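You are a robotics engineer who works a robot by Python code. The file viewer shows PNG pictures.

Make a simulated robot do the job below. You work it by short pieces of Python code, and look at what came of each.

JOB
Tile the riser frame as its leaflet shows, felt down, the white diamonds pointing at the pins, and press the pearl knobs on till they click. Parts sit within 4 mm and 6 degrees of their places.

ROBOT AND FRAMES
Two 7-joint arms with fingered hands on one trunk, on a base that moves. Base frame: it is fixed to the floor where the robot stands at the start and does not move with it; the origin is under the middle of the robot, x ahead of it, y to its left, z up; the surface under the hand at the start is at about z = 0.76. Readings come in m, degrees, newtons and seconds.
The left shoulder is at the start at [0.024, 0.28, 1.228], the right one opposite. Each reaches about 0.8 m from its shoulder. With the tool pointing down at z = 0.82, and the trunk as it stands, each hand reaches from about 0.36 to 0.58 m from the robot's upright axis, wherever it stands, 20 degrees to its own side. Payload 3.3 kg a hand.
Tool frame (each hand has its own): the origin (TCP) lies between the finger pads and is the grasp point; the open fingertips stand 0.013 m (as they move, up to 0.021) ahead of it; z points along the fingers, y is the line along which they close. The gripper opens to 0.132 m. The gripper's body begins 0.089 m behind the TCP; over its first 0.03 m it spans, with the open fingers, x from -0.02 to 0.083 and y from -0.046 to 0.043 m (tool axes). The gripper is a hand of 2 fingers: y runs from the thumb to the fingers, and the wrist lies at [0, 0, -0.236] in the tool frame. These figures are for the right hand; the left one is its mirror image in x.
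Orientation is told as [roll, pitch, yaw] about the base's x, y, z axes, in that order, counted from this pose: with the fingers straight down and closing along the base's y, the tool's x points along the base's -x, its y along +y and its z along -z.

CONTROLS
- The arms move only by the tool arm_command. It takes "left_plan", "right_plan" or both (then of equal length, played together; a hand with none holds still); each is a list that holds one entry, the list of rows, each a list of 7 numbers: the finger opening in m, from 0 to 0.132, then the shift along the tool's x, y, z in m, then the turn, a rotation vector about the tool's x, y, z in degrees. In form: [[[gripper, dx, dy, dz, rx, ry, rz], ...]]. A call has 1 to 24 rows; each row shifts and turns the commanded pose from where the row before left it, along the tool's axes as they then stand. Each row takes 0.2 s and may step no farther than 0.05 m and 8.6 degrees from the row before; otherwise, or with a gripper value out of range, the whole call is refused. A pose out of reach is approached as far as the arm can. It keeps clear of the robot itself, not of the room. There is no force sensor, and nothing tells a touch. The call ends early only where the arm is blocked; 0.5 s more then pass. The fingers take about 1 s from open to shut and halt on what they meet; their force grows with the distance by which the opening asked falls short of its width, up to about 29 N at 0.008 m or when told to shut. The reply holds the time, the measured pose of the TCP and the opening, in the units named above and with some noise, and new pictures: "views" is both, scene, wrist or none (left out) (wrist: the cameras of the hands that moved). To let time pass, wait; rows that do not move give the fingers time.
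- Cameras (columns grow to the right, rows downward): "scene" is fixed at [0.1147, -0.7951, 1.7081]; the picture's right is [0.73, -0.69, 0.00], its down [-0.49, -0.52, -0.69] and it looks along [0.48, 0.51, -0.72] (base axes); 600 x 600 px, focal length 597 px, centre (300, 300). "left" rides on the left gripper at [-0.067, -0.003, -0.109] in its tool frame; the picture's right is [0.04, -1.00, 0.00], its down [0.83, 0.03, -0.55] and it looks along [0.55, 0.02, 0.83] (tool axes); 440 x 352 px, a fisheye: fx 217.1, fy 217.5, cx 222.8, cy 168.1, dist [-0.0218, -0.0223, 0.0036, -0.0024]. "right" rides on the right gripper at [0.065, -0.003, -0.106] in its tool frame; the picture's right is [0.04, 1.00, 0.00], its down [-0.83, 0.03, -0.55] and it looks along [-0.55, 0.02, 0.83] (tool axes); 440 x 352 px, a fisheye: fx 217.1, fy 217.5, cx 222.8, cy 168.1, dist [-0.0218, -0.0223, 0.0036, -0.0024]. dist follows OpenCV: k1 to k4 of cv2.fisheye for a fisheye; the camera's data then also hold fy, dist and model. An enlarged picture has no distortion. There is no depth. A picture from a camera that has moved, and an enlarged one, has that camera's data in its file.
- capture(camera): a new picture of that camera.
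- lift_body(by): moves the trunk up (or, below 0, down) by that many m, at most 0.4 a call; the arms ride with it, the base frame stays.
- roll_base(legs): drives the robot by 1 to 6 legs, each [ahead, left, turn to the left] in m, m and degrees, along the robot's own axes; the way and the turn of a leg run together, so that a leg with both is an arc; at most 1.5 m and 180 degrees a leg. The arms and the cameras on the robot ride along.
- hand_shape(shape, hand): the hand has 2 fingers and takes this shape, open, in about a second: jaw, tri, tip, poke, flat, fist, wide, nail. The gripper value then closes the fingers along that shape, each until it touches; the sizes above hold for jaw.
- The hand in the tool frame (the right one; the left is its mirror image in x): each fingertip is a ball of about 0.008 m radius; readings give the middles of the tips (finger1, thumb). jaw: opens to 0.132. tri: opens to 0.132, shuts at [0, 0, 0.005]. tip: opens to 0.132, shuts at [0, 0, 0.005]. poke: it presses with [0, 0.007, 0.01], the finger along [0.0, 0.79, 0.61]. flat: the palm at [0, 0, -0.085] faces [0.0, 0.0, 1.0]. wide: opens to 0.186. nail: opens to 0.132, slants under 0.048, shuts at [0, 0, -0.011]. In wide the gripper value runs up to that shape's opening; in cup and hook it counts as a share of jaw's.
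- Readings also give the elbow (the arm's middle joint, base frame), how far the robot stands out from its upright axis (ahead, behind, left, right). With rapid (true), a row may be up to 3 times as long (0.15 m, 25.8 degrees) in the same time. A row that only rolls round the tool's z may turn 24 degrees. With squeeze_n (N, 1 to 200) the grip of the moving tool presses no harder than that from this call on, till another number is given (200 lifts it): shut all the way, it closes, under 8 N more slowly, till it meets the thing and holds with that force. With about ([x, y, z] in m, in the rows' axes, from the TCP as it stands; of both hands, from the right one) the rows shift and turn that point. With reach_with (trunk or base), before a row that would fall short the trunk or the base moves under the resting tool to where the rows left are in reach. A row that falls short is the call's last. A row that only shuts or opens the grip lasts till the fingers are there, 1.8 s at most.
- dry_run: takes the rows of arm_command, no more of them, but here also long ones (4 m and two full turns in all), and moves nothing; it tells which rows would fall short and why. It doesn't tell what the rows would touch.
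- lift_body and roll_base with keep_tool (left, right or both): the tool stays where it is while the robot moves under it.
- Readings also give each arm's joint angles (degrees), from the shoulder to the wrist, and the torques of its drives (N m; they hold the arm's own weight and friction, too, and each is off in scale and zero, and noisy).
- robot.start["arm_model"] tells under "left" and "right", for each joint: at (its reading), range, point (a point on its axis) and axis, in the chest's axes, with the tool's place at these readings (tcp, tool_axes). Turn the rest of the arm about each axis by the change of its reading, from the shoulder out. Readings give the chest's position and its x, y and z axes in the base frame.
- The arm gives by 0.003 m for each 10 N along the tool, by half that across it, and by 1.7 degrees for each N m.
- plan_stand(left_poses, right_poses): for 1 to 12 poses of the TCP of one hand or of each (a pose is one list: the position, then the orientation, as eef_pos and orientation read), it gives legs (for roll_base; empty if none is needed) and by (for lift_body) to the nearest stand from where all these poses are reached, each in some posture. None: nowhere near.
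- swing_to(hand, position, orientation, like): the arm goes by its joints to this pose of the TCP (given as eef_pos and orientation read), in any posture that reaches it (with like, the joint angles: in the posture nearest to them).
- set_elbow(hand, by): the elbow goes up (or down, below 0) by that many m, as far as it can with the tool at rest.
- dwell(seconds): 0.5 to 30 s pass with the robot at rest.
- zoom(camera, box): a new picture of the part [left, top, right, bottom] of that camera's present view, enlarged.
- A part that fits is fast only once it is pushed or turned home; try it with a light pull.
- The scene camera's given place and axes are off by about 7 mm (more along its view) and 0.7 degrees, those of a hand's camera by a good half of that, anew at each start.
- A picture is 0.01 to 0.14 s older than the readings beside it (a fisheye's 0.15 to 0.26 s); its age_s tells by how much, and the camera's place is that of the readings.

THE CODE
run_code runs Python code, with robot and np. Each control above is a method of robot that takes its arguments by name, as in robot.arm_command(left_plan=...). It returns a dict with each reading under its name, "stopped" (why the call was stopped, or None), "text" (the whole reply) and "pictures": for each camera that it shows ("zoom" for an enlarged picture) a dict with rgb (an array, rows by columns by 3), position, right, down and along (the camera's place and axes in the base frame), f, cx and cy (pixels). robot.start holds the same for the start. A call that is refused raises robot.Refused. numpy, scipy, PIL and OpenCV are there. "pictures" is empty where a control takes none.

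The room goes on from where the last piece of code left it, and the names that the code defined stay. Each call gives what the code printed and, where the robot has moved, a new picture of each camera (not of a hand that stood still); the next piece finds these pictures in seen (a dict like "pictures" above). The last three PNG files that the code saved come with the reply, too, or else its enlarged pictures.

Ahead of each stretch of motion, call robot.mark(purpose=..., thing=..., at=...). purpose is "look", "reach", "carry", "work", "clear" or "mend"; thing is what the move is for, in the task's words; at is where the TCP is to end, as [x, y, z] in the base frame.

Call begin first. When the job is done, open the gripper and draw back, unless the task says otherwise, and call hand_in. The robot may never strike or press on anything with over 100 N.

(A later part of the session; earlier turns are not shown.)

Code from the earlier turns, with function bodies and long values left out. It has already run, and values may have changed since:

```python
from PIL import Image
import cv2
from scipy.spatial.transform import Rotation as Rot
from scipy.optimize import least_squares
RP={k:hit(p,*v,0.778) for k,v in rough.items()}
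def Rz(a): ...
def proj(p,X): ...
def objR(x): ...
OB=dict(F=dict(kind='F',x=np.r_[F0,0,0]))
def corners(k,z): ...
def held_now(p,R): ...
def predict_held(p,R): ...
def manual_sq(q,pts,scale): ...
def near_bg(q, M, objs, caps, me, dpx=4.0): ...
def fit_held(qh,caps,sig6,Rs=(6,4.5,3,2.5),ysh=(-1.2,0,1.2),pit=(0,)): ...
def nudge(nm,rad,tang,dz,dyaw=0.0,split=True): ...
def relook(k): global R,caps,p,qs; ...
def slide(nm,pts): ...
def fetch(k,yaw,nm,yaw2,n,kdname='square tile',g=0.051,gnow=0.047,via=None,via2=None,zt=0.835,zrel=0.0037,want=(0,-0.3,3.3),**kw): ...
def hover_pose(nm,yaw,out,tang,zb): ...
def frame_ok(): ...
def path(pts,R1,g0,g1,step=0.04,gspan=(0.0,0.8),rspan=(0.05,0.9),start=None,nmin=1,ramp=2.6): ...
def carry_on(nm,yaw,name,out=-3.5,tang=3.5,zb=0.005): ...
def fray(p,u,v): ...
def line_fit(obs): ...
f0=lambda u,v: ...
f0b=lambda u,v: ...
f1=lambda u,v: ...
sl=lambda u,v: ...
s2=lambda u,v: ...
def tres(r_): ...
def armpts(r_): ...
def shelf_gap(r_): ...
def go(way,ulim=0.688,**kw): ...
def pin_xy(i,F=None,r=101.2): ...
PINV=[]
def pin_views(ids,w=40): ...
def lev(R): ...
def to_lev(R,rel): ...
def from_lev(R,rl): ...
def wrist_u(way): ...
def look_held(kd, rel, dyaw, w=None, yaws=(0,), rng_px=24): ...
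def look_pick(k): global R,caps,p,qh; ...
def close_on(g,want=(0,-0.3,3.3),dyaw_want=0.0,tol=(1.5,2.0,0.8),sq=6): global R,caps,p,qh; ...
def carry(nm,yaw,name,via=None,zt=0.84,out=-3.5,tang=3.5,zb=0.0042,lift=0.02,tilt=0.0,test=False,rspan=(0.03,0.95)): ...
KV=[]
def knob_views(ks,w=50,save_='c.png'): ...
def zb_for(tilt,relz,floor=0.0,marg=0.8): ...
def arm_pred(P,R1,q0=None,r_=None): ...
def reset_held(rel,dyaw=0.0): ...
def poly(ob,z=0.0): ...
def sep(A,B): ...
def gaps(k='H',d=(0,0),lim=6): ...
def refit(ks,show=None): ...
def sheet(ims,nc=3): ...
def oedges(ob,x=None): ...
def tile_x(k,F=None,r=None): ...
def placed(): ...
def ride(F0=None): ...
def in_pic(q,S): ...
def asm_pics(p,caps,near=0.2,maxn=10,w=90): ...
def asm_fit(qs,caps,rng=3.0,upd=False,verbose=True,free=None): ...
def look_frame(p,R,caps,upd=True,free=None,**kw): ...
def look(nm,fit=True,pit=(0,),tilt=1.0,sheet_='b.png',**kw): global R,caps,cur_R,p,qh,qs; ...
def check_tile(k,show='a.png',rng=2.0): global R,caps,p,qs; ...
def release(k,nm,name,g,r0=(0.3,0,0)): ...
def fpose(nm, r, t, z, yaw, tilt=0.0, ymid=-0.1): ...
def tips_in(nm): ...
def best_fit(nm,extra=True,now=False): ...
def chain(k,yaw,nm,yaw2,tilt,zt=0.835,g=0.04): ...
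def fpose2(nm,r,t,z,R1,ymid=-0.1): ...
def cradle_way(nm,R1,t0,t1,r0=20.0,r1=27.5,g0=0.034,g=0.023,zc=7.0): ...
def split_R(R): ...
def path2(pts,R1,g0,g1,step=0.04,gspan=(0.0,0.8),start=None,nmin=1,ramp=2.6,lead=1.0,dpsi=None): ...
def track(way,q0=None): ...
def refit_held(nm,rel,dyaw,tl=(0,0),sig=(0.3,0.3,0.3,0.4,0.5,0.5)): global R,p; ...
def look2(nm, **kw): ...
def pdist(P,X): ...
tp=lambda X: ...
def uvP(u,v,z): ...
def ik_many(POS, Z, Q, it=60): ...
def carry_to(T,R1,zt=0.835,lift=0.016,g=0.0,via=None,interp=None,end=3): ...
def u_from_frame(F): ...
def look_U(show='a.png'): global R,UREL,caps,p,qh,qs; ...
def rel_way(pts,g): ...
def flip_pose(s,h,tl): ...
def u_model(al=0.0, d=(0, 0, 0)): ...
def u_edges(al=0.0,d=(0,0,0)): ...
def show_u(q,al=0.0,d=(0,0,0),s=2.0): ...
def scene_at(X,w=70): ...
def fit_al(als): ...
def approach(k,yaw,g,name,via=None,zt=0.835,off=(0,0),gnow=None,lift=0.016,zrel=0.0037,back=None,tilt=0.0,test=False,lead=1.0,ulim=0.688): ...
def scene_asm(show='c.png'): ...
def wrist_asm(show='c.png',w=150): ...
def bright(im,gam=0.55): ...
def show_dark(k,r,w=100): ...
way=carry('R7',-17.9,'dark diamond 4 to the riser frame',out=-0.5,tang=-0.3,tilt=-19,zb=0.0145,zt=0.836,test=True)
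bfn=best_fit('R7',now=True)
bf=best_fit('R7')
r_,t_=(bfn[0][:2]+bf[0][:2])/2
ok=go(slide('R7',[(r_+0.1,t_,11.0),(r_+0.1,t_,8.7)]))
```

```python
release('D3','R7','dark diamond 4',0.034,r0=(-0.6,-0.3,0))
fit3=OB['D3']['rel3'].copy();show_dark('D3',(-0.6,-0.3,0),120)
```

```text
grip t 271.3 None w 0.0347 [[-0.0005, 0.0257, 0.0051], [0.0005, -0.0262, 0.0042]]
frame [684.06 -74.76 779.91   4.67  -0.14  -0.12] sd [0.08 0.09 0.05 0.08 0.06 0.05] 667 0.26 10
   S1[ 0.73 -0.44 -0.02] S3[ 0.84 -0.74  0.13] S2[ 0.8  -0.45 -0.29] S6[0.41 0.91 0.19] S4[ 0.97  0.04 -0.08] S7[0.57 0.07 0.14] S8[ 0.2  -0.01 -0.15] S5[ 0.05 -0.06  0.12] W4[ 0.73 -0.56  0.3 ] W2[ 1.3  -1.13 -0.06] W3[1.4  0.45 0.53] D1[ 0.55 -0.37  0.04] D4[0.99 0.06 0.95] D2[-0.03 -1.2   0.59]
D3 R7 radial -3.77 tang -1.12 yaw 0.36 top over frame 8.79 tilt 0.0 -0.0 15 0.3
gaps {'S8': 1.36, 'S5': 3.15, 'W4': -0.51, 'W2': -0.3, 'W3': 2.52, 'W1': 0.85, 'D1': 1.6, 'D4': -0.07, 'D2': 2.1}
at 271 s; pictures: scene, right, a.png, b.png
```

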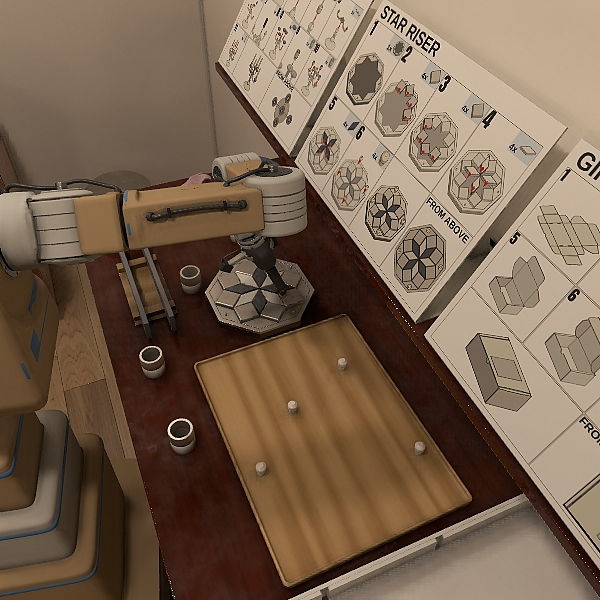

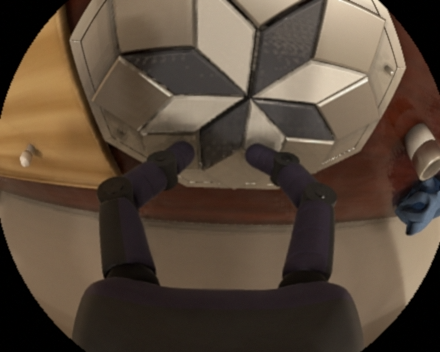

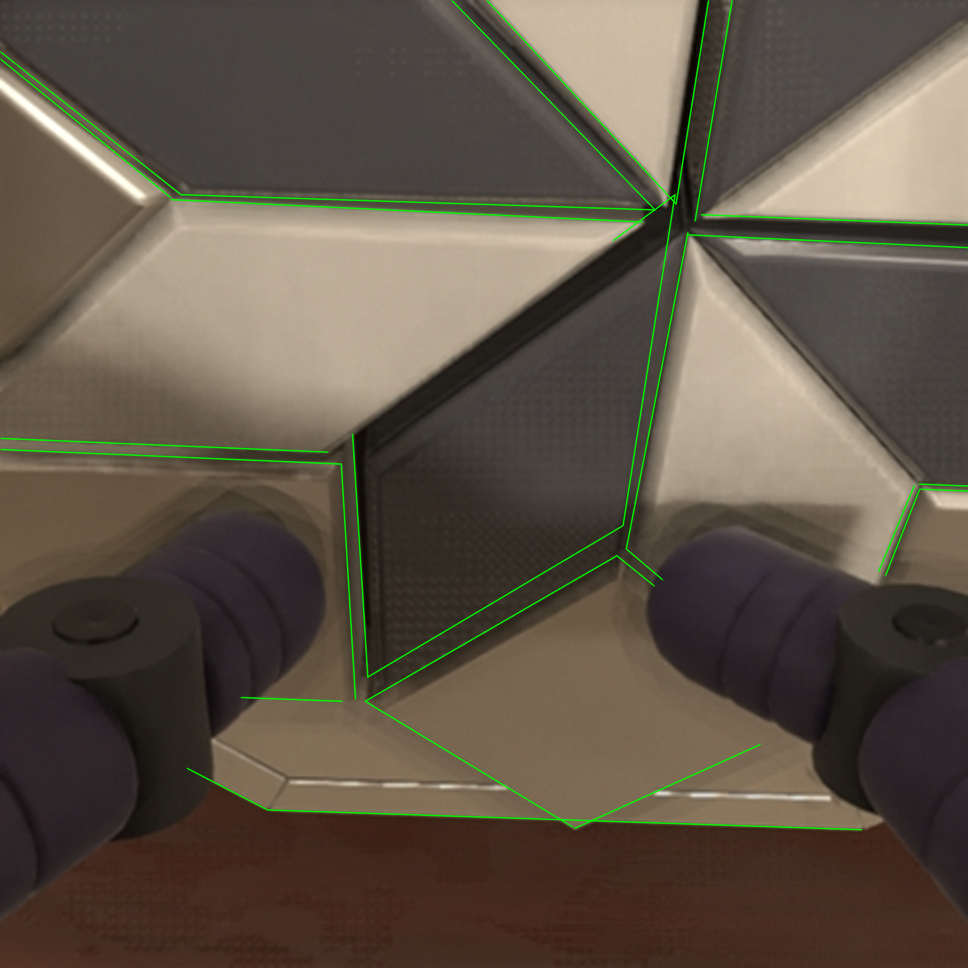

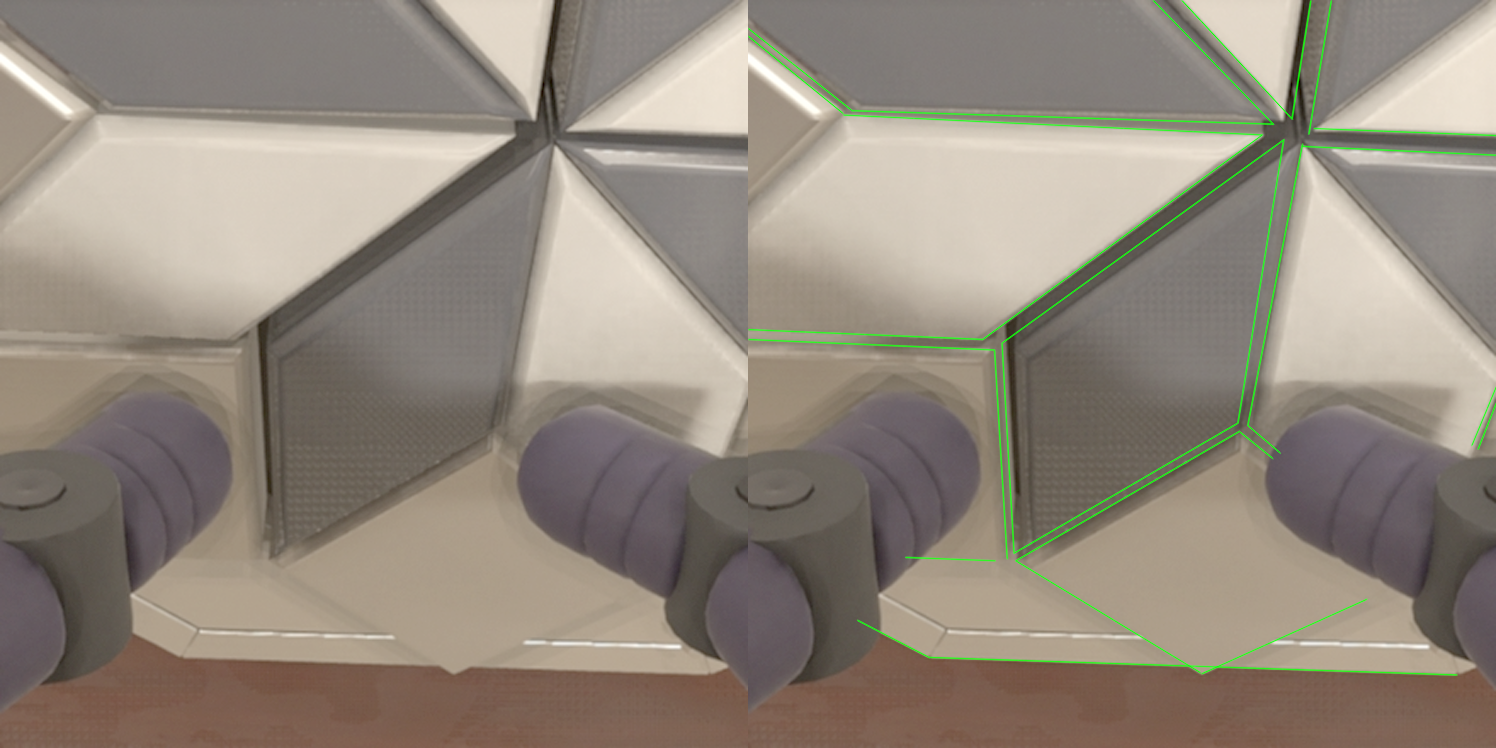

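```python
OB['D3']['rel3']=np.array([-0.4,0.6,0.]);OB['D3']['x']=tile_x('D3')
print([(k,q['rgb'].shape,np.round(np.array(q['position'])-RP[k],3)) for k,q in KV])
print([(i,q['rgb'].shape,np.round(np.array(q['position'])-pin_xy(i)/1000,3)) for i,q,F in PINV])
Image.fromarray(sheet([cv2.resize(q['rgb'],(440,440)) for k,q in KV][:9])).save('a.png')
Image.fromarray(sheet([cv2.resize(q['rgb'],(440,440)) for i,q,F in PINV][:9])).save('b.png')
z=robot.zoom(camera='scene',box=[315,135,415,235])['pictures']['zoom']['rgb'];Image.fromarray(cv2.resize(z,(1000,1000),interpolation=cv2.INTER_CUBIC)).save('c.png')
```

```text
[('K3', (440, 440, 3), array([-0.014, -0.141,  0.106])), ('K2', (440, 440, 3), array([-0.136, -0.196,  0.106])), ('K4', (440, 440, 3), array([-0.241,  0.015,  0.106])), ('K2', (440, 440, 3), array([-0.064, -0.069,  0.088])), ('K4', (440, 440, 3), array([-0.225,  0.032,  0.084])), ('K1', (440, 440, 3), array([-0.258, -0.187,  0.084])), ('K1', (440, 440, 3), array([-0.163,  0.087,  0.062])), ('K2', (440, 440, 3), array([-0.025,  0.095,  0.062])), ('K3', (440, 440, 3), array([ 0.003, -0.06 ,  0.106])), ('K4', (440, 440, 3), array([-0.224,  0.096,  0.106])), ('K1', (440, 440, 3), array([-0.076,  0.012,  0.059])), ('K2', (440, 440, 3), array([-0.04 ,  0.147,  0.104])), ('K4', (440, 440, 3), array([-0.134,  0.037,  0.077]))]
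[(0, (440, 440, 3), array([-0.157, -0.01 ,  0.134])), (1, (440, 440, 3), array([-0.048, -0.102,  0.134])), (2, (440, 440, 3), array([0.045, 0.007, 0.134])), (0, (440, 440, 3), array([-0.142,  0.03 ,  0.134])), (1, (440, 440, 3), array([-0.033, -0.063,  0.134])), (3, (440, 440, 3), array([-0.05 ,  0.139,  0.134])), (0, (440, 440, 3), array([-0.131,  0.056,  0.116])), (1, (440, 440, 3), array([-0.022, -0.037,  0.116])), (3, (440, 440, 3), array([-0.038,  0.165,  0.116])), (3, (440, 440, 3), array([-0.07 ,  0.067,  0.11 ])), (0, (440, 440, 3), array([-0.161, -0.013,  0.116])), (1, (440, 440, 3), array([-0.052, -0.105,  0.116])), (3, (440, 440, 3), array([-0.069,  0.096,  0.116]))]
at 271 s; pictures: a.png, b.png, c.png
```

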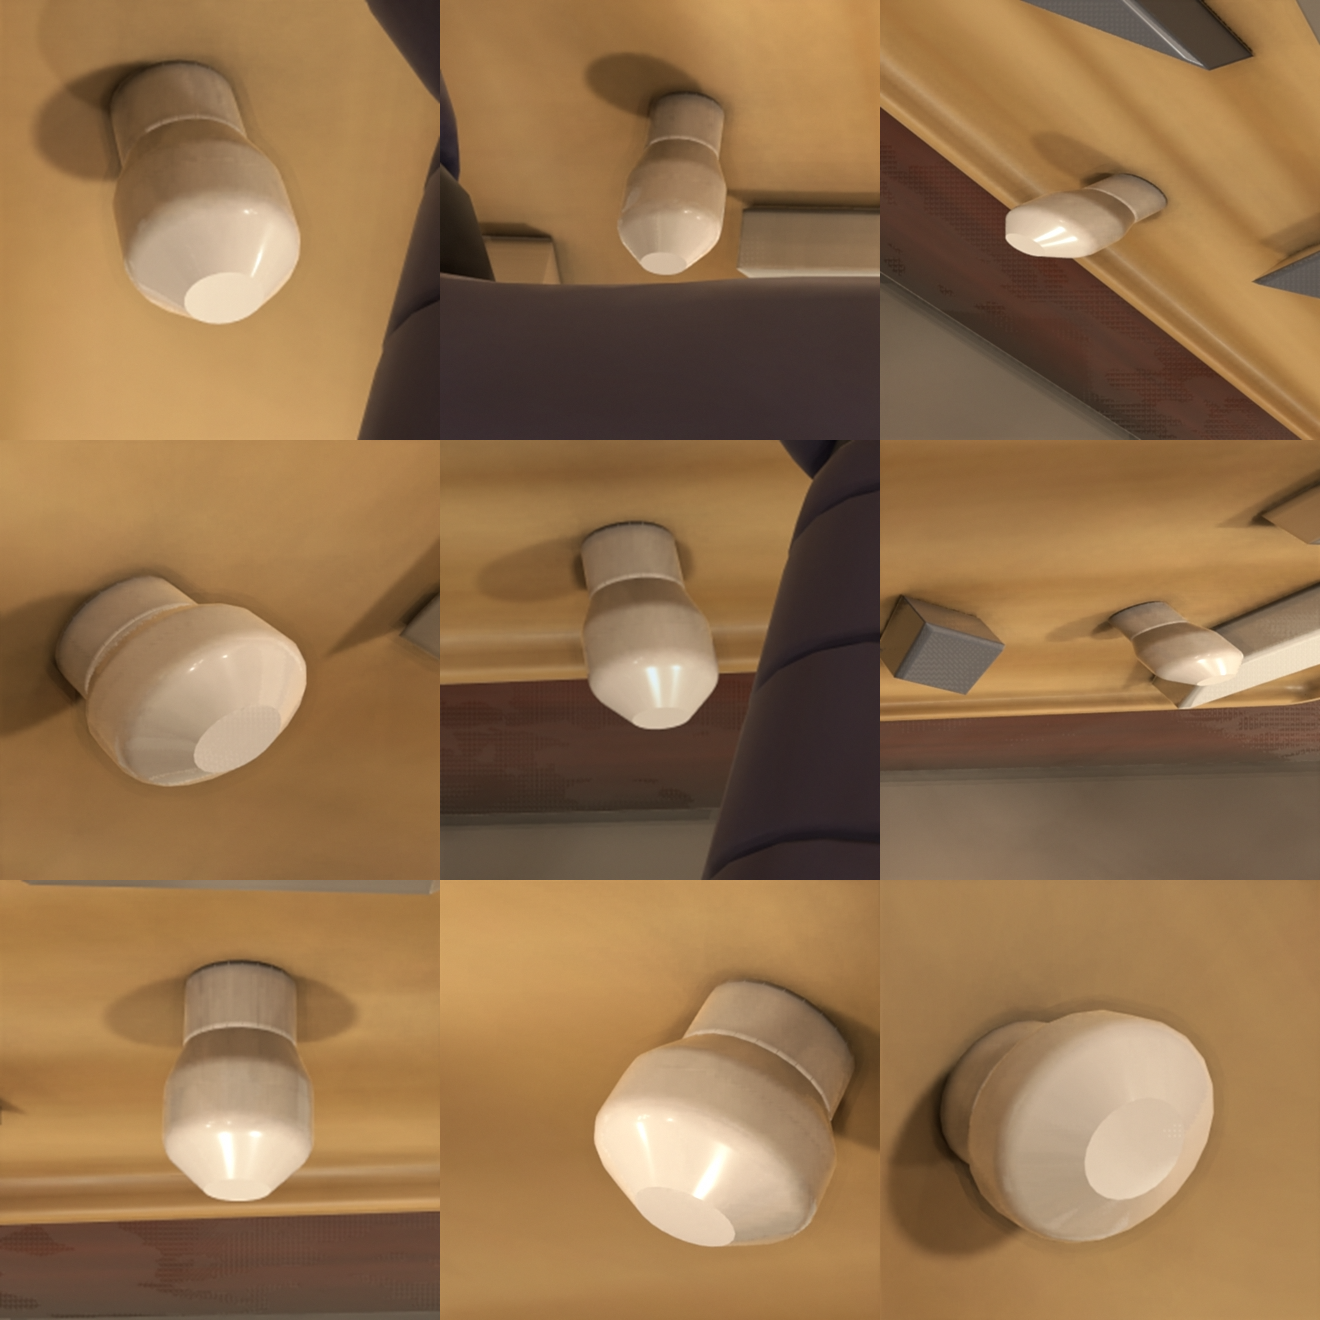

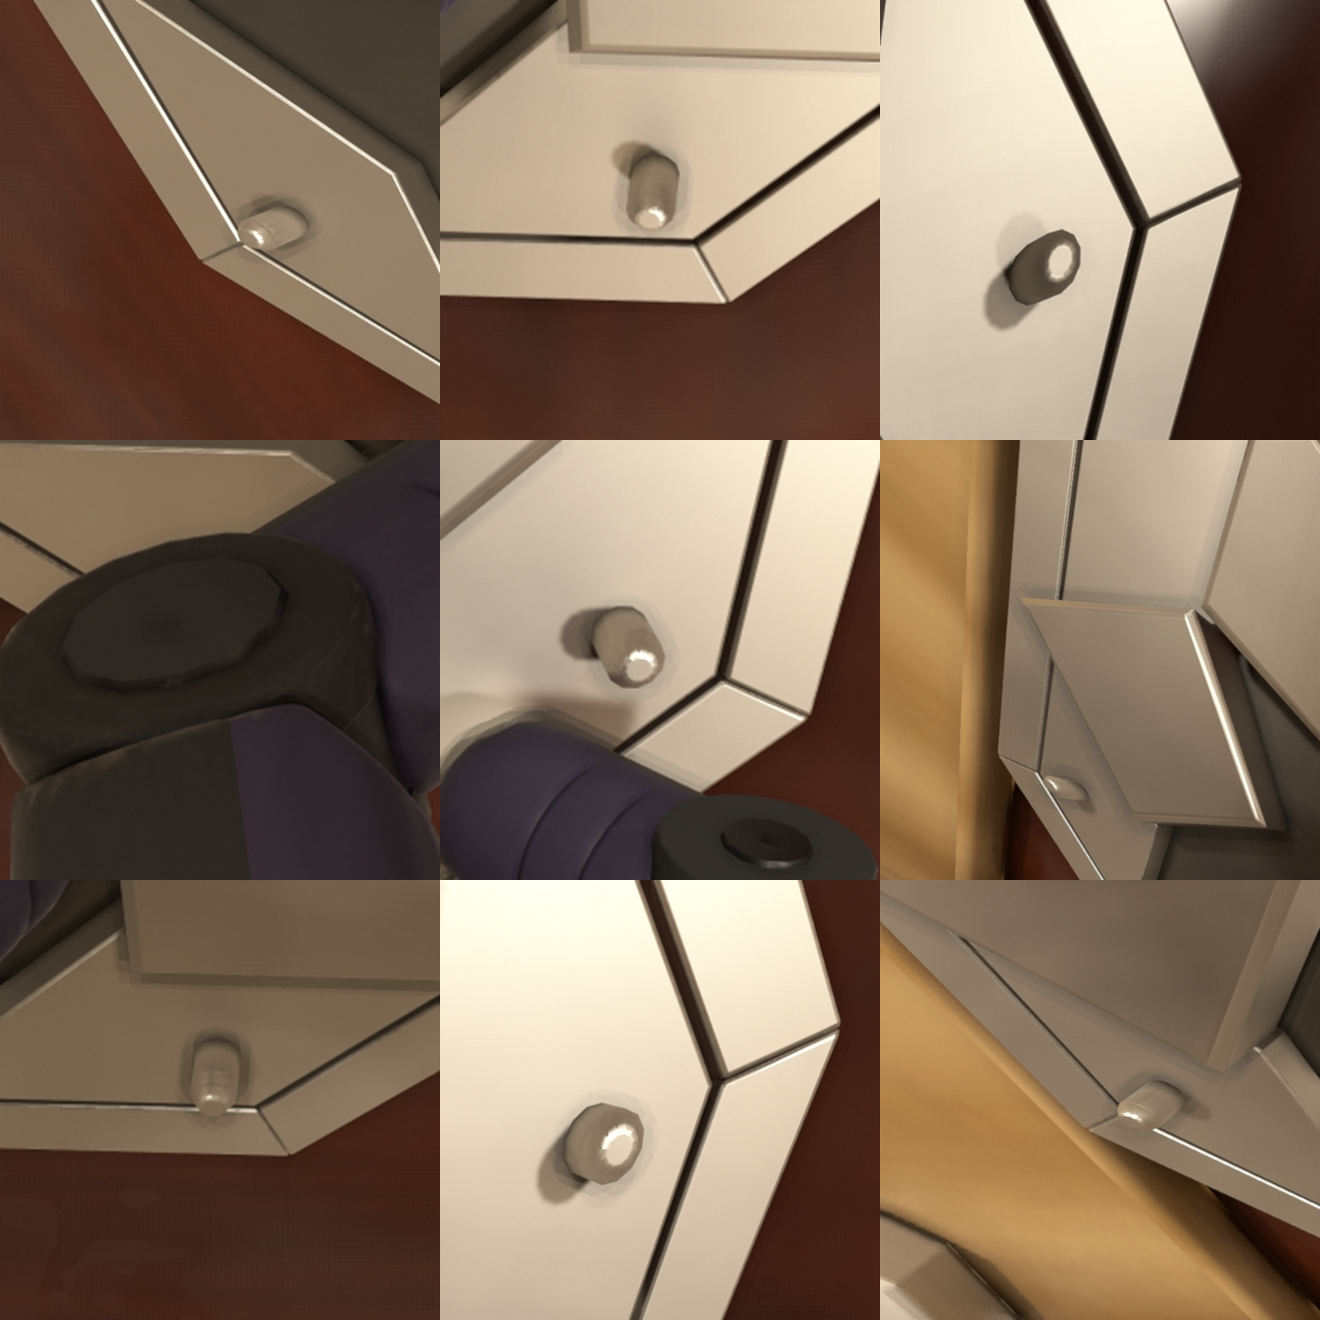

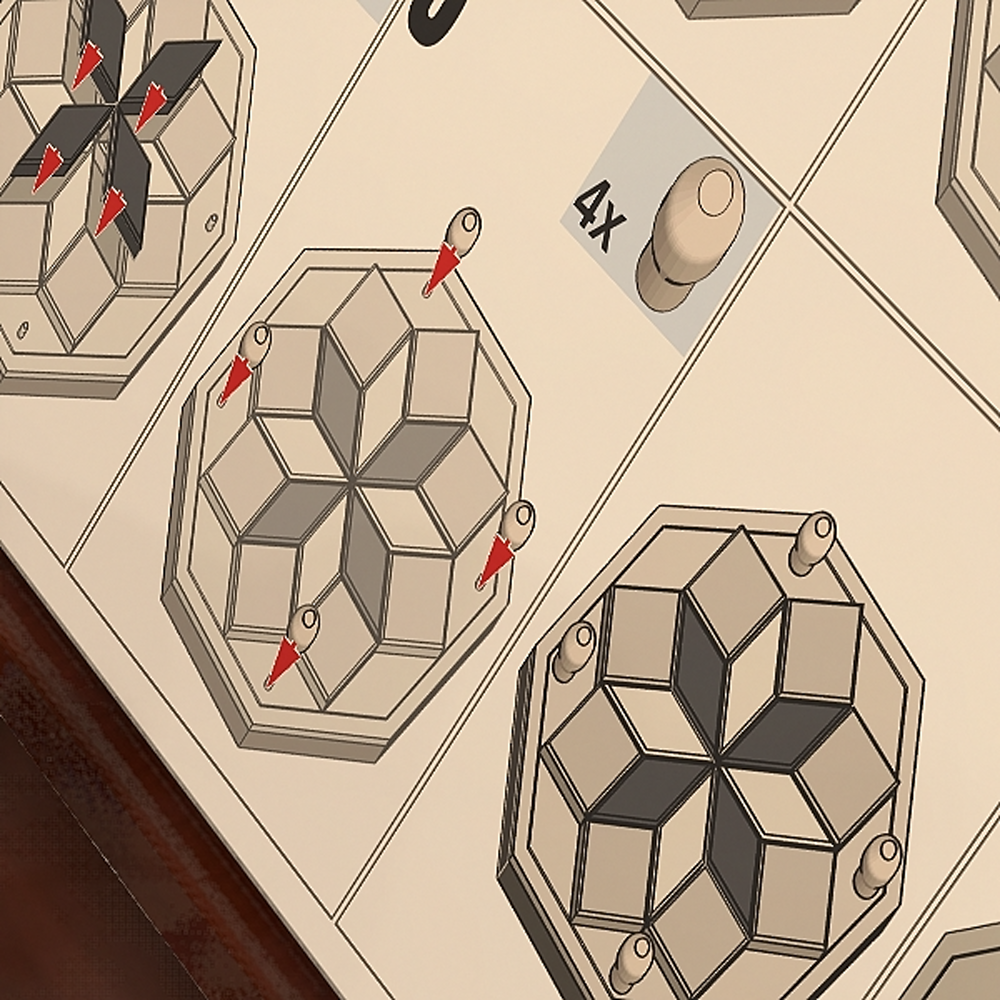

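```python
from scipy.ndimage import map_coordinates, gaussian_filter
TH=np.linspace(0,2*np.pi,72,endpoint=False)
def ring3(r,z,x):
    Rk=Rot.from_rotvec([x[3],x[4],0],degrees=True).as_matrix() if len(x)>3 else np.eye(3)
    return (np.c_[r*np.cos(TH),r*np.sin(TH),np.full(len(TH),z)]@Rk.T+x[:3])/1000
def hull2(q,prof,x):
    P=np.vstack([proj(q,ring3(r,z,x)) for r,z in prof]).astype(np.float32)
    return cv2.convexHull(P)[:,0].astype(float)
def sdist(H,M):
    # signed distance (outside +) of points to a convex polygon
    A=H;B=np.roll(H,-1,0);d=B-A;L=np.linalg.norm(d,axis=1);k=L>1e-6;A,d,L=A[k],d[k],L[k];n=np.c_[d[:,1],-d[:,0]]/L[:,None]
    if ((H.mean(0)-A)*n).sum(1).mean()>0: n=-n
    return ((M[:,None]-A[None])*n[None]).sum(2).max(1)
def samp(H,step=6):
    B=np.vstack([H,H[:1]]);s=np.r_[0,np.cumsum(np.linalg.norm(np.diff(B,axis=0),axis=1))];t=np.arange(0,s[-1],step)
    f=lambda t:np.c_[np.interp(t%s[-1],s,B[:,0]),np.interp(t%s[-1],s,B[:,1])]
    P=f(t);T=f(t+2)-f(t-2);T/=np.linalg.norm(T,axis=1)[:,None];N=np.c_[T[:,1],-T[:,0]]
    if ((P-H.mean(0))*N).sum(1).mean()<0: N=-N
    return P,N
def edge_pts(q,P,N,Rp,thr=1.2):
    if 'sm' not in q: q['sm']=np.dstack([gaussian_filter(np.log(q['rgb'][...,c]+12.)*60,1.0) for c in range(3)])
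    t=np.arange(-Rp-1,Rp+1.01,0.5);T=np.c_[-N[:,1],N[:,0]];G=0
    for s in (-2,0,2):
        XY=P[:,None]+s*T[:,None]+t[None,:,None]*N[:,None]
        G=G+np.stack([map_coordinates(q['sm'][...,c],[XY[...,1]-.5+PXO,XY[...,0]-.5+PXO],order=1,mode='nearest') for c in range(3)],-1)/3
    D=np.gradient(G,axis=1)*2;g=np.sqrt(D.mean(2)**2+3*(D[...,0]-D[...,2])**2)
    gw=g*np.exp(-0.5*(t/(Rp*0.9))**2);i=gw[:,2:-2].argmax(1)+2;r=np.arange(len(P));a,b,c=g[r,i-1],g[r,i],g[r,i+1]
    ok=(b>thr)&(b>=a)&(b>=c)&(P>4).all(1)&(P<q['rgb'].shape[0]-4).all(1)
    o=t[i]+0.5*0.5*(a-c)/np.minimum(a-2*b+c,-1e-6)
    return (P+N*o[:,None])[ok]
```

```text
at 271 s; pictures: none, as the robot has not moved
```

```python
import linecache,re
sil_pts=edge_pts
found={}
for fn,v in list(linecache.cache.items()):
    if not fn.startswith('code') or len(v)<3: continue
    src=''.join(v[2])
    for nm_ in ('edge_pts','samp','sdist','ring3','hull2','bright','show_dark'):
        if re.search(r'^def %s\('%nm_,src,re.M): found.setdefault(nm_,[]).append(fn)
    if re.search(r'^TH\s*=',src,re.M): found.setdefault('TH',[]).append(fn)
print(found)
```

```text
{'samp': ['code22', 'code220'], 'edge_pts': ['code24', 'code220'], 'bright': ['code193'], 'show_dark': ['code202'], 'sdist': ['code220'], 'ring3': ['code220'], 'hull2': ['code220'], 'TH': ['code220']}
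at 271 s; pictures: none, as the robot has not moved
```

```python
import ast
sil_samp=samp
def restore(fn,nm_):
    src=''.join(linecache.cache[fn][2]);t=ast.parse(src)
    node=[n for n in t.body if isinstance(n,ast.FunctionDef) and n.name==nm_][-1]
    exec(compile(ast.Module([node],[]),fn,'exec'),globals())
restore('code22','samp');restore('code24','edge_pts')
```

```text
at 271 s; pictures: none, as the robot has not moved
```

```python
PXO=0.0
KP=np.array([7.2,9.0,6.6,9.5,15.0,22.0,4.0,28.0])  # sleeve r, sleeve h, neck r, head R, band lo, band hi, top r, H
def kparts(kp): return [[(kp[0],0.4),(kp[0],kp[1])],[(kp[2],kp[1]),(kp[3],kp[4]),(kp[3],kp[5]),(kp[6],kp[7])],[(kp[6],kp[7])]]
def hidden2(q,P,caps_,marg=0.0):
    bad=np.zeros(len(P),bool)
    for a,b,r in caps_ or []:
        for t in np.linspace(0,1,6):
            X=a+(b-a)*t;z=(X-q['position'])@q['along']
            if z>0.02: bad|=np.linalg.norm(P-proj(q,X),axis=1)<q['f']*(r+marg)/z
    return bad
def ksil(q,kp,x,caps_=None,step=6):
    Hs=[hull2(q,pr,x) for pr in kparts(kp)];out=[]
    for j,H in enumerate(Hs):
        P,N=sil_samp(H,step)
        k=np.ones(len(P),bool)
        if j==0: k=sdist(Hs[1],P)>4
        if j==1: k=sdist(Hs[0],P)>3
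        if j==2: k=sdist(Hs[1],P)<-5
        k&=~hidden2(q,P,caps_);out.append((P[k],N[k]))
    return out
def kmeas(q,kp,x,Rp,caps_=None): return [sil_pts(q,P,N,Rp) if len(P) else np.zeros((0,2)) for P,N in ksil(q,kp,x,caps_)]
def kres(q,kp,x,Ms): return np.concatenate([sdist(hull2(q,pr,x),M) for pr,M in zip(kparts(kp),Ms) if len(M)])
def kdraw(q,kp,x,s=1.0,caps_=None,im=None,col=(0,255,0)):
    if im is None: im=cv2.resize(q['rgb'],None,fx=s,fy=s,interpolation=cv2.INTER_CUBIC)
    for P,N in ksil(q,kp,x,caps_,step=5/s):
        for u in P*s-0.5: cv2.circle(im,(int(u[0]*16),int(u[1]*16)),10,col,-1,cv2.LINE_AA,4)
    return im
def kcoarse(q,kp,x,caps_=None,rng=30):
    sil_pts(q,np.array([[100.,100]]),np.array([[1.,0]]),2);S=ksil(q,kp,x,caps_,step=4);P=np.vstack([a for a,b in S]);N=np.vstack([b for a,b in S])
    sm=np.dstack([gaussian_filter(q['sm'][...,c],2.0) for c in range(3)]);ch=np.dstack([sm.mean(2),1.7*(sm[...,0]-sm[...,2])]);gy,gx=np.gradient(ch,axis=(0,1));G=np.dstack([gx,gy]);best=(-1,0,0)
    for dx in range(-rng,rng+1,2):
        for dy in range(-rng,rng+1,2):
            g,ok_=samp(G,P+[dx,dy]);v=np.sqrt(np.sqrt(((g[:,:2]*N[:,:1]+g[:,2:]*N[:,1:])**2).sum(1))).sum()
            if v>best[0]: best=(v,dx,dy)
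    return np.array(best[1:],float)
def px_shift(q,X,duv,z):
    u=proj(q,X/1000)+duv;d=q['along']+(u[0]-q['cx'])/q['f']*q['right']+(u[1]-q['cy'])/q['f']*q['down'];t=(z/1000-q['position'][2])/d[2];return (q['position']+t*d)*1000
VX=[]
for k,q in KV:
    x=np.r_[RP[k][:2]*1000,765.3];d=kcoarse(q,KP,x,rng=36);m=px_shift(q,x+[0,0,16],d,781.3);x[:2]=m[:2];VX.append(x)
use=[0,3,4,6,7,8,10,11,12]
z=np.concatenate([KP]+[VX[i] for i in use]);mu=z.copy();sg=np.concatenate([[1,1.5,0.7,1,2,2,1,2]]+[[3,3,0.5]]*len(use))
for Rp in (9,7,5,4,3):
    Ms=[kmeas(KV[i][1],z[:8],z[8+3*j:11+3*j],Rp) for j,i in enumerate(use)]
    f=lambda z:np.concatenate([kres(KV[i][1],z[:8],z[8+3*j:11+3*j],Ms[j])*0.7 for j,i in enumerate(use)]+[(z-mu)/sg])
    z=least_squares(f,z,loss='cauchy',f_scale=1.0,diff_step=None,x_scale=1.0,jac=lambda z:np.array([(f(z+np.eye(len(z))[a]*0.02)-f(z-np.eye(len(z))[a]*0.02))/0.04 for a in range(len(z))]).T,max_nfev=4).x
    print(Rp,z[:8].round(2),np.median(abs(f(z)))/0.7)
KP=z[:8].copy()
for j,i in enumerate(use): VX[i]=z[8+3*j:11+3*j];print(KV[i][0],VX[i].round(2),(VX[i][:2]-RP[KV[i][0]][:2]*1000).round(2))
Image.fromarray(sheet([kdraw(KV[i][1],KP,VX[i]) for i in use])).save('a.png')
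```

```text
9 [ 6.65  9.69  6.29  8.77 15.12 22.5   3.8  27.67] 1.3854794622820208
7 [ 6.89  9.58  6.46  9.   14.9  22.05  4.02 27.43] 0.9370241587819037
5 [ 6.87  8.91  6.69  8.99 14.33 21.81  3.96 27.07] 0.4792299722959896
4 [ 6.88  8.6   6.71  9.01 14.25 21.68  3.96 26.95] 0.3751978240666124
3 [ 6.88  8.66  6.79  9.03 14.32 21.67  3.96 26.96] 0.29730537341751745
K3 [ 412.45 -397.33  765.41] [0.71 0.39]
K2 [ 534.4  -341.69  765.05] [0.56 0.33]
K4 [ 637.23 -552.44  765.8 ] [-1.57  0.7 ]
K1 [ 673.04 -332.19  765.84] [0.98 1.86]
K2 [ 535.81 -339.83  765.62] [1.97 2.19]
K3 [ 411.43 -397.41  765.13] [-0.31  0.31]
K1 [ 674.31 -333.    764.  ] [2.26 1.05]
K2 [ 534.55 -339.77  763.92] [0.72 2.25]
K4 [ 639.87 -553.22  765.37] [ 1.07 -0.07]
at 271 s; pictures: a.png
```

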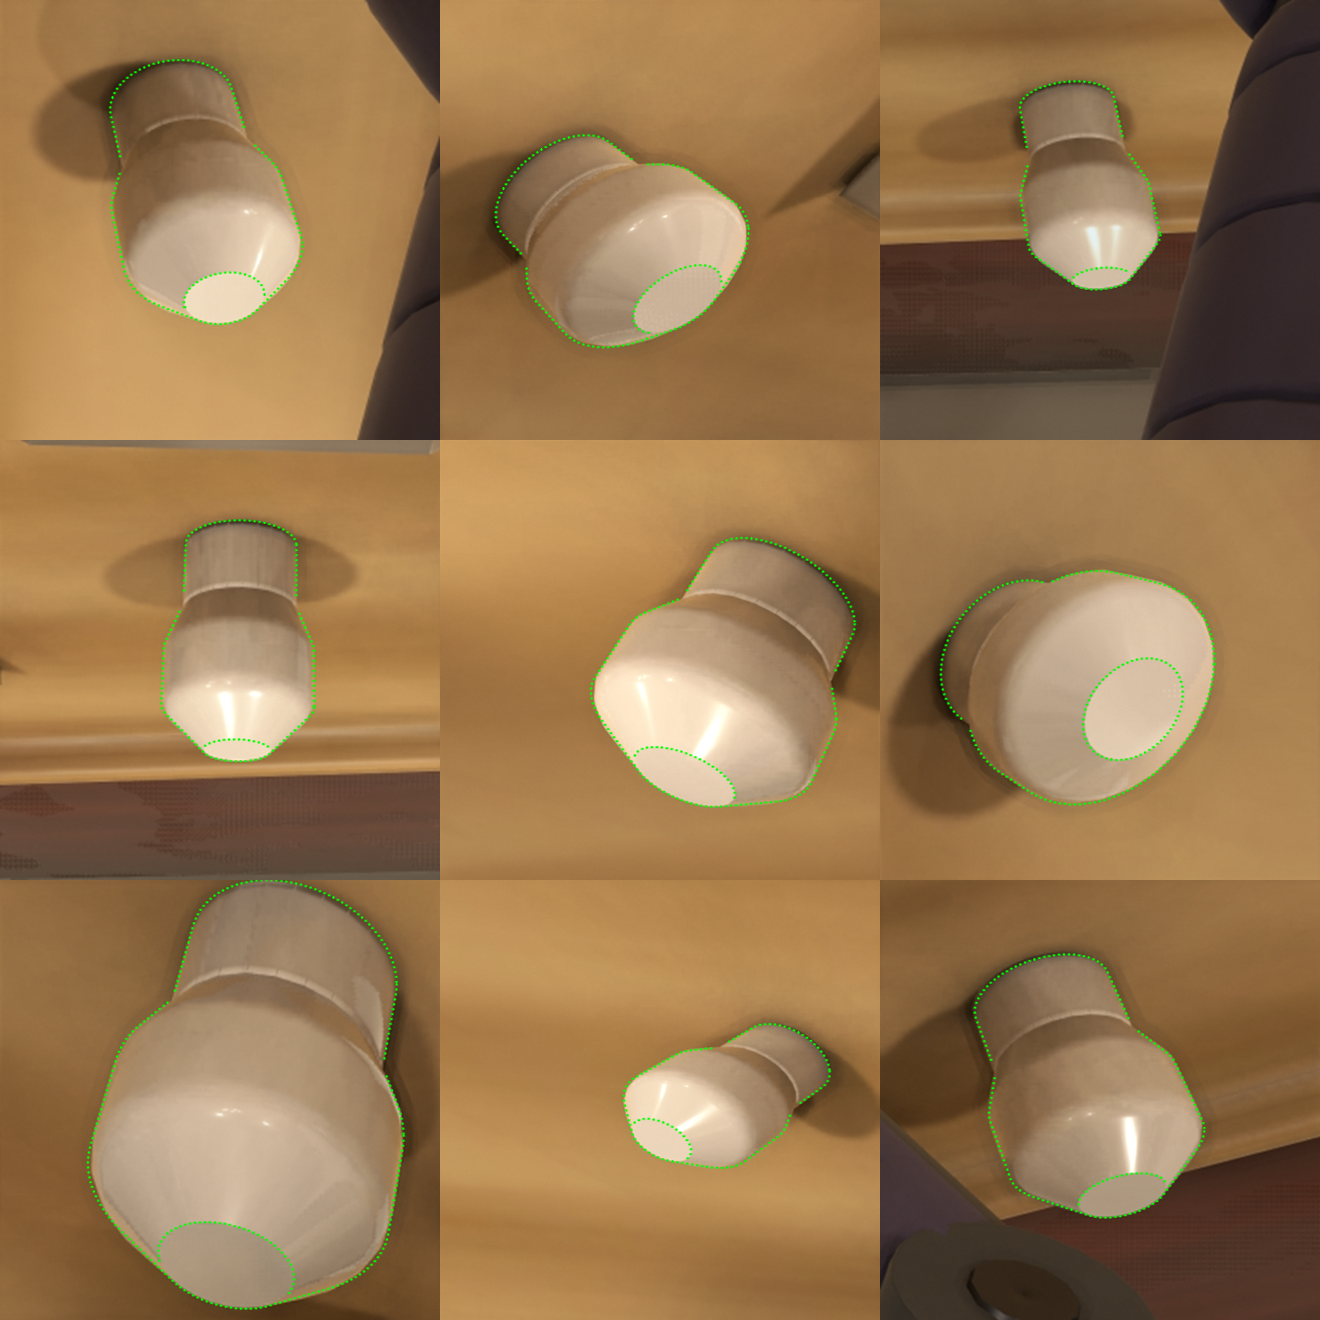

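```python
PP=np.array([2.6,1.0,6.0,1.3,7.3])  # r, base z, shoulder z, top r, top z  (over the frame's edge)
def pparts(pp): return [[(pp[0],pp[1]),(pp[0],pp[2]),(pp[3],pp[4])],[(pp[3],pp[4])]]
def psil(q,pp,x,caps_=None,step=4):
    Hs=[hull2(q,pr,x) for pr in pparts(pp)];out=[]
    for j,H in enumerate(Hs):
        P,N=sil_samp(H,step);k=np.ones(len(P),bool)
        if j==1: k=sdist(Hs[0],P)<-4
        k&=~hidden2(q,P,caps_);out.append((P[k],N[k]))
    return out
def pdraw(q,pp,x,s=1.0,im=None,col=(0,255,0),caps_=None):
    if im is None: im=cv2.resize(q['rgb'],None,fx=s,fy=s,interpolation=cv2.INTER_CUBIC)
    for P,N in psil(q,pp,x,caps_,step=6/s):
        for u in P*s-0.5: cv2.circle(im,(int(u[0]*16),int(u[1]*16)),12,col,-1,cv2.LINE_AA,4)
    return im
def pin3(i,F,r=100.0,t=0.0): return F[:3]+objR(F)@Rz(90*i)@[r,t,0]
def crop(im,u,w): 
    a=int(np.clip(u[0]-w//2,0,im.shape[1]-w));b=int(np.clip(u[1]-w//2,0,im.shape[0]-w));return im[b:b+w,a:a+w]
usep=[0,1,2,4,6,7,8,9,10,11,12]
ims=[]
for n_ in usep:
    i,q,F_=PINV[n_];x=pin3(i,F_);ims.append(crop(pdraw(q,PP,x,2.5),proj(q,(x+[0,0,4])/1000)*2.5,340))
Image.fromarray(sheet(ims,4)).save('a.png')
```

```text
at 271 s; pictures: a.png
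```

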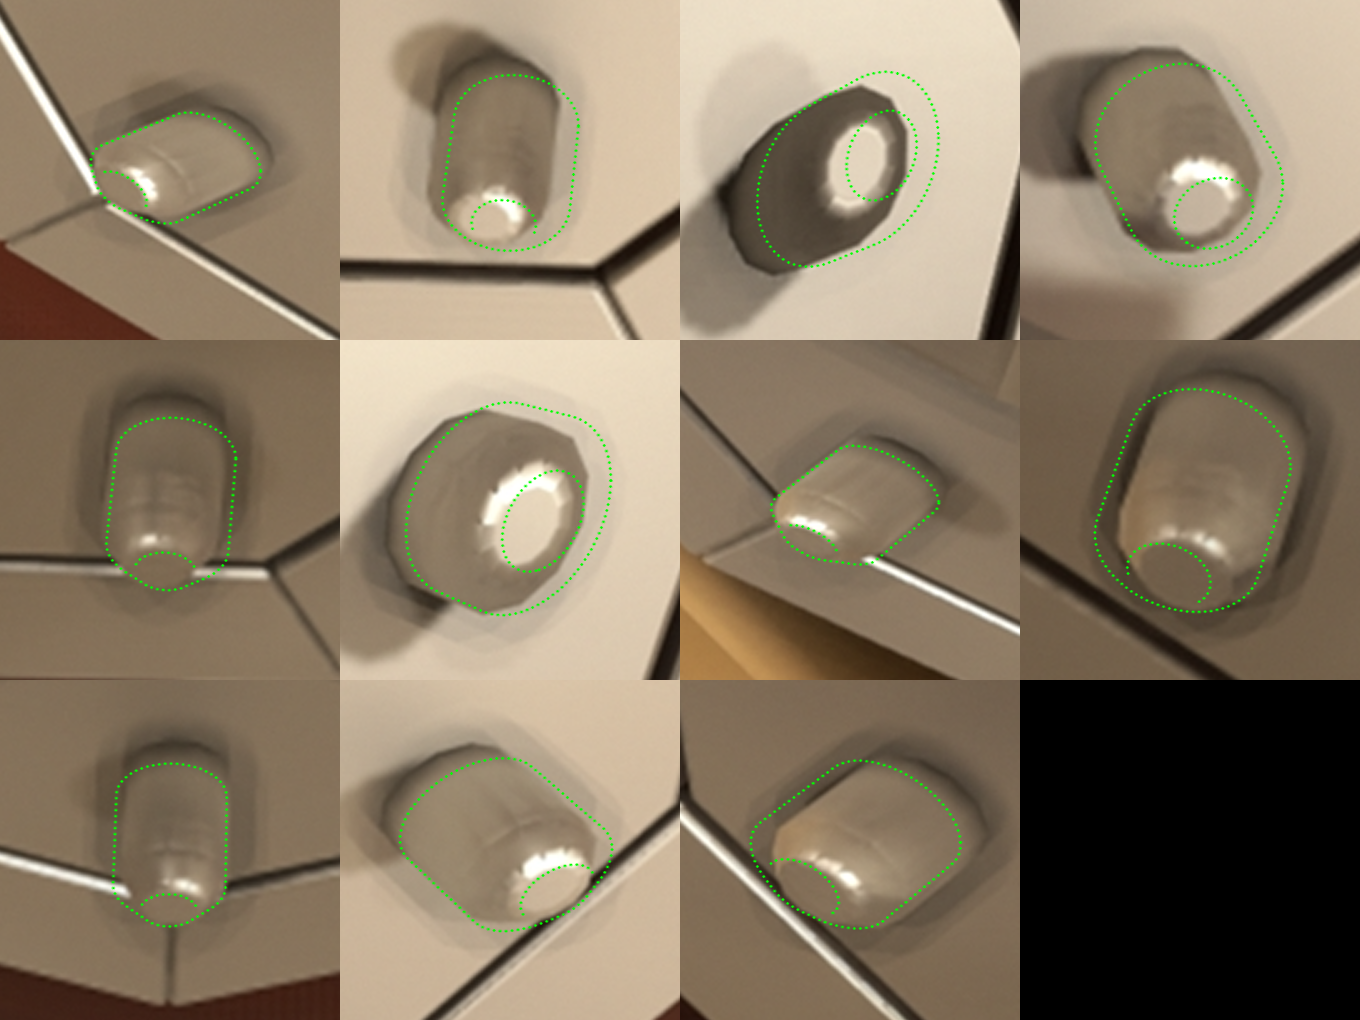

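```python
def pmeas(q,pp,x,Rp,caps_=None): return [sil_pts(q,P,N,Rp,thr=0.8) if len(P) else np.zeros((0,2)) for P,N in psil(q,pp,x,caps_)]
def pres(q,pp,x,Ms): return np.concatenate([sdist(hull2(q,pr,x),M) for pr,M in zip(pparts(pp),Ms) if len(M)])
def numjac(f,h=0.02): return lambda z:np.array([(f(z+np.eye(len(z))[a]*h)-f(z-np.eye(len(z))[a]*h))/(2*h) for a in range(len(z))]).T
usep=[1,2,4,6,7,9,10,11,12]
z=np.r_[2.5,0.5,4.5,1.3,7.3,99.2,np.zeros(2*len(usep))];mu=z.copy();sg=np.r_[0.4,1,1.5,0.4,1,2,np.full(2*len(usep),0.25)]
X=lambda z,j:pin3(PINV[usep[j]][0],PINV[usep[j]][2],z[5]+z[6+2*j],z[7+2*j])
for Rp in (6,5,4,3,2.5):
    Ms=[pmeas(PINV[n_][1],z[:5],X(z,j),Rp) for j,n_ in enumerate(usep)]
    f=lambda z:np.concatenate([pres(PINV[n_][1],z[:5],X(z,j),Ms[j])*0.7 for j,n_ in enumerate(usep)]+[(z-mu)/sg])
    z=least_squares(f,z,loss='cauchy',jac=numjac(f),max_nfev=4).x;print(Rp,z[:6].round(2),np.median(abs(f(z)))/0.7)
PP=z[:5].copy();RPIN=z[5];print([(PINV[n_][0],z[6+2*j:8+2*j].round(2)) for j,n_ in enumerate(usep)])
ims=[]
for j,n_ in enumerate(usep):
    i,q,F_=PINV[n_];x=X(z,j);ims.append(crop(pdraw(q,PP,x,2.5),proj(q,(x+[0,0,4])/1000)*2.5,340))
Image.fromarray(sheet(ims,3)).save('a.png')
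```

```text
6 [ 2.46  0.43  4.97  1.36  7.37 99.28] 0.8374304176722234
5 [ 2.45  0.63  5.84  1.37  7.65 99.15] 0.45529787663673554
4 [ 2.47  0.6   5.98  1.4   7.63 99.17] 0.35131110098474544
3 [ 2.47  0.6   6.02  1.42  7.63 99.18] 0.28192700021396694
2.5 [ 2.47  0.59  6.02  1.43  7.6  99.19] 0.2834715016242194
[(1, array([-0.27, -0.32])), (2, array([-0.26,  0.06])), (1, array([-0.19,  0.17])), (0, array([0.06, 0.01])), (1, array([0.08, 0.18])), (3, array([0.12, 0.  ])), (0, array([0.04, 0.26])), (1, array([0.09, 0.3 ])), (3, array([0.03, 0.03]))]
at 271 s; pictures: a.png
```

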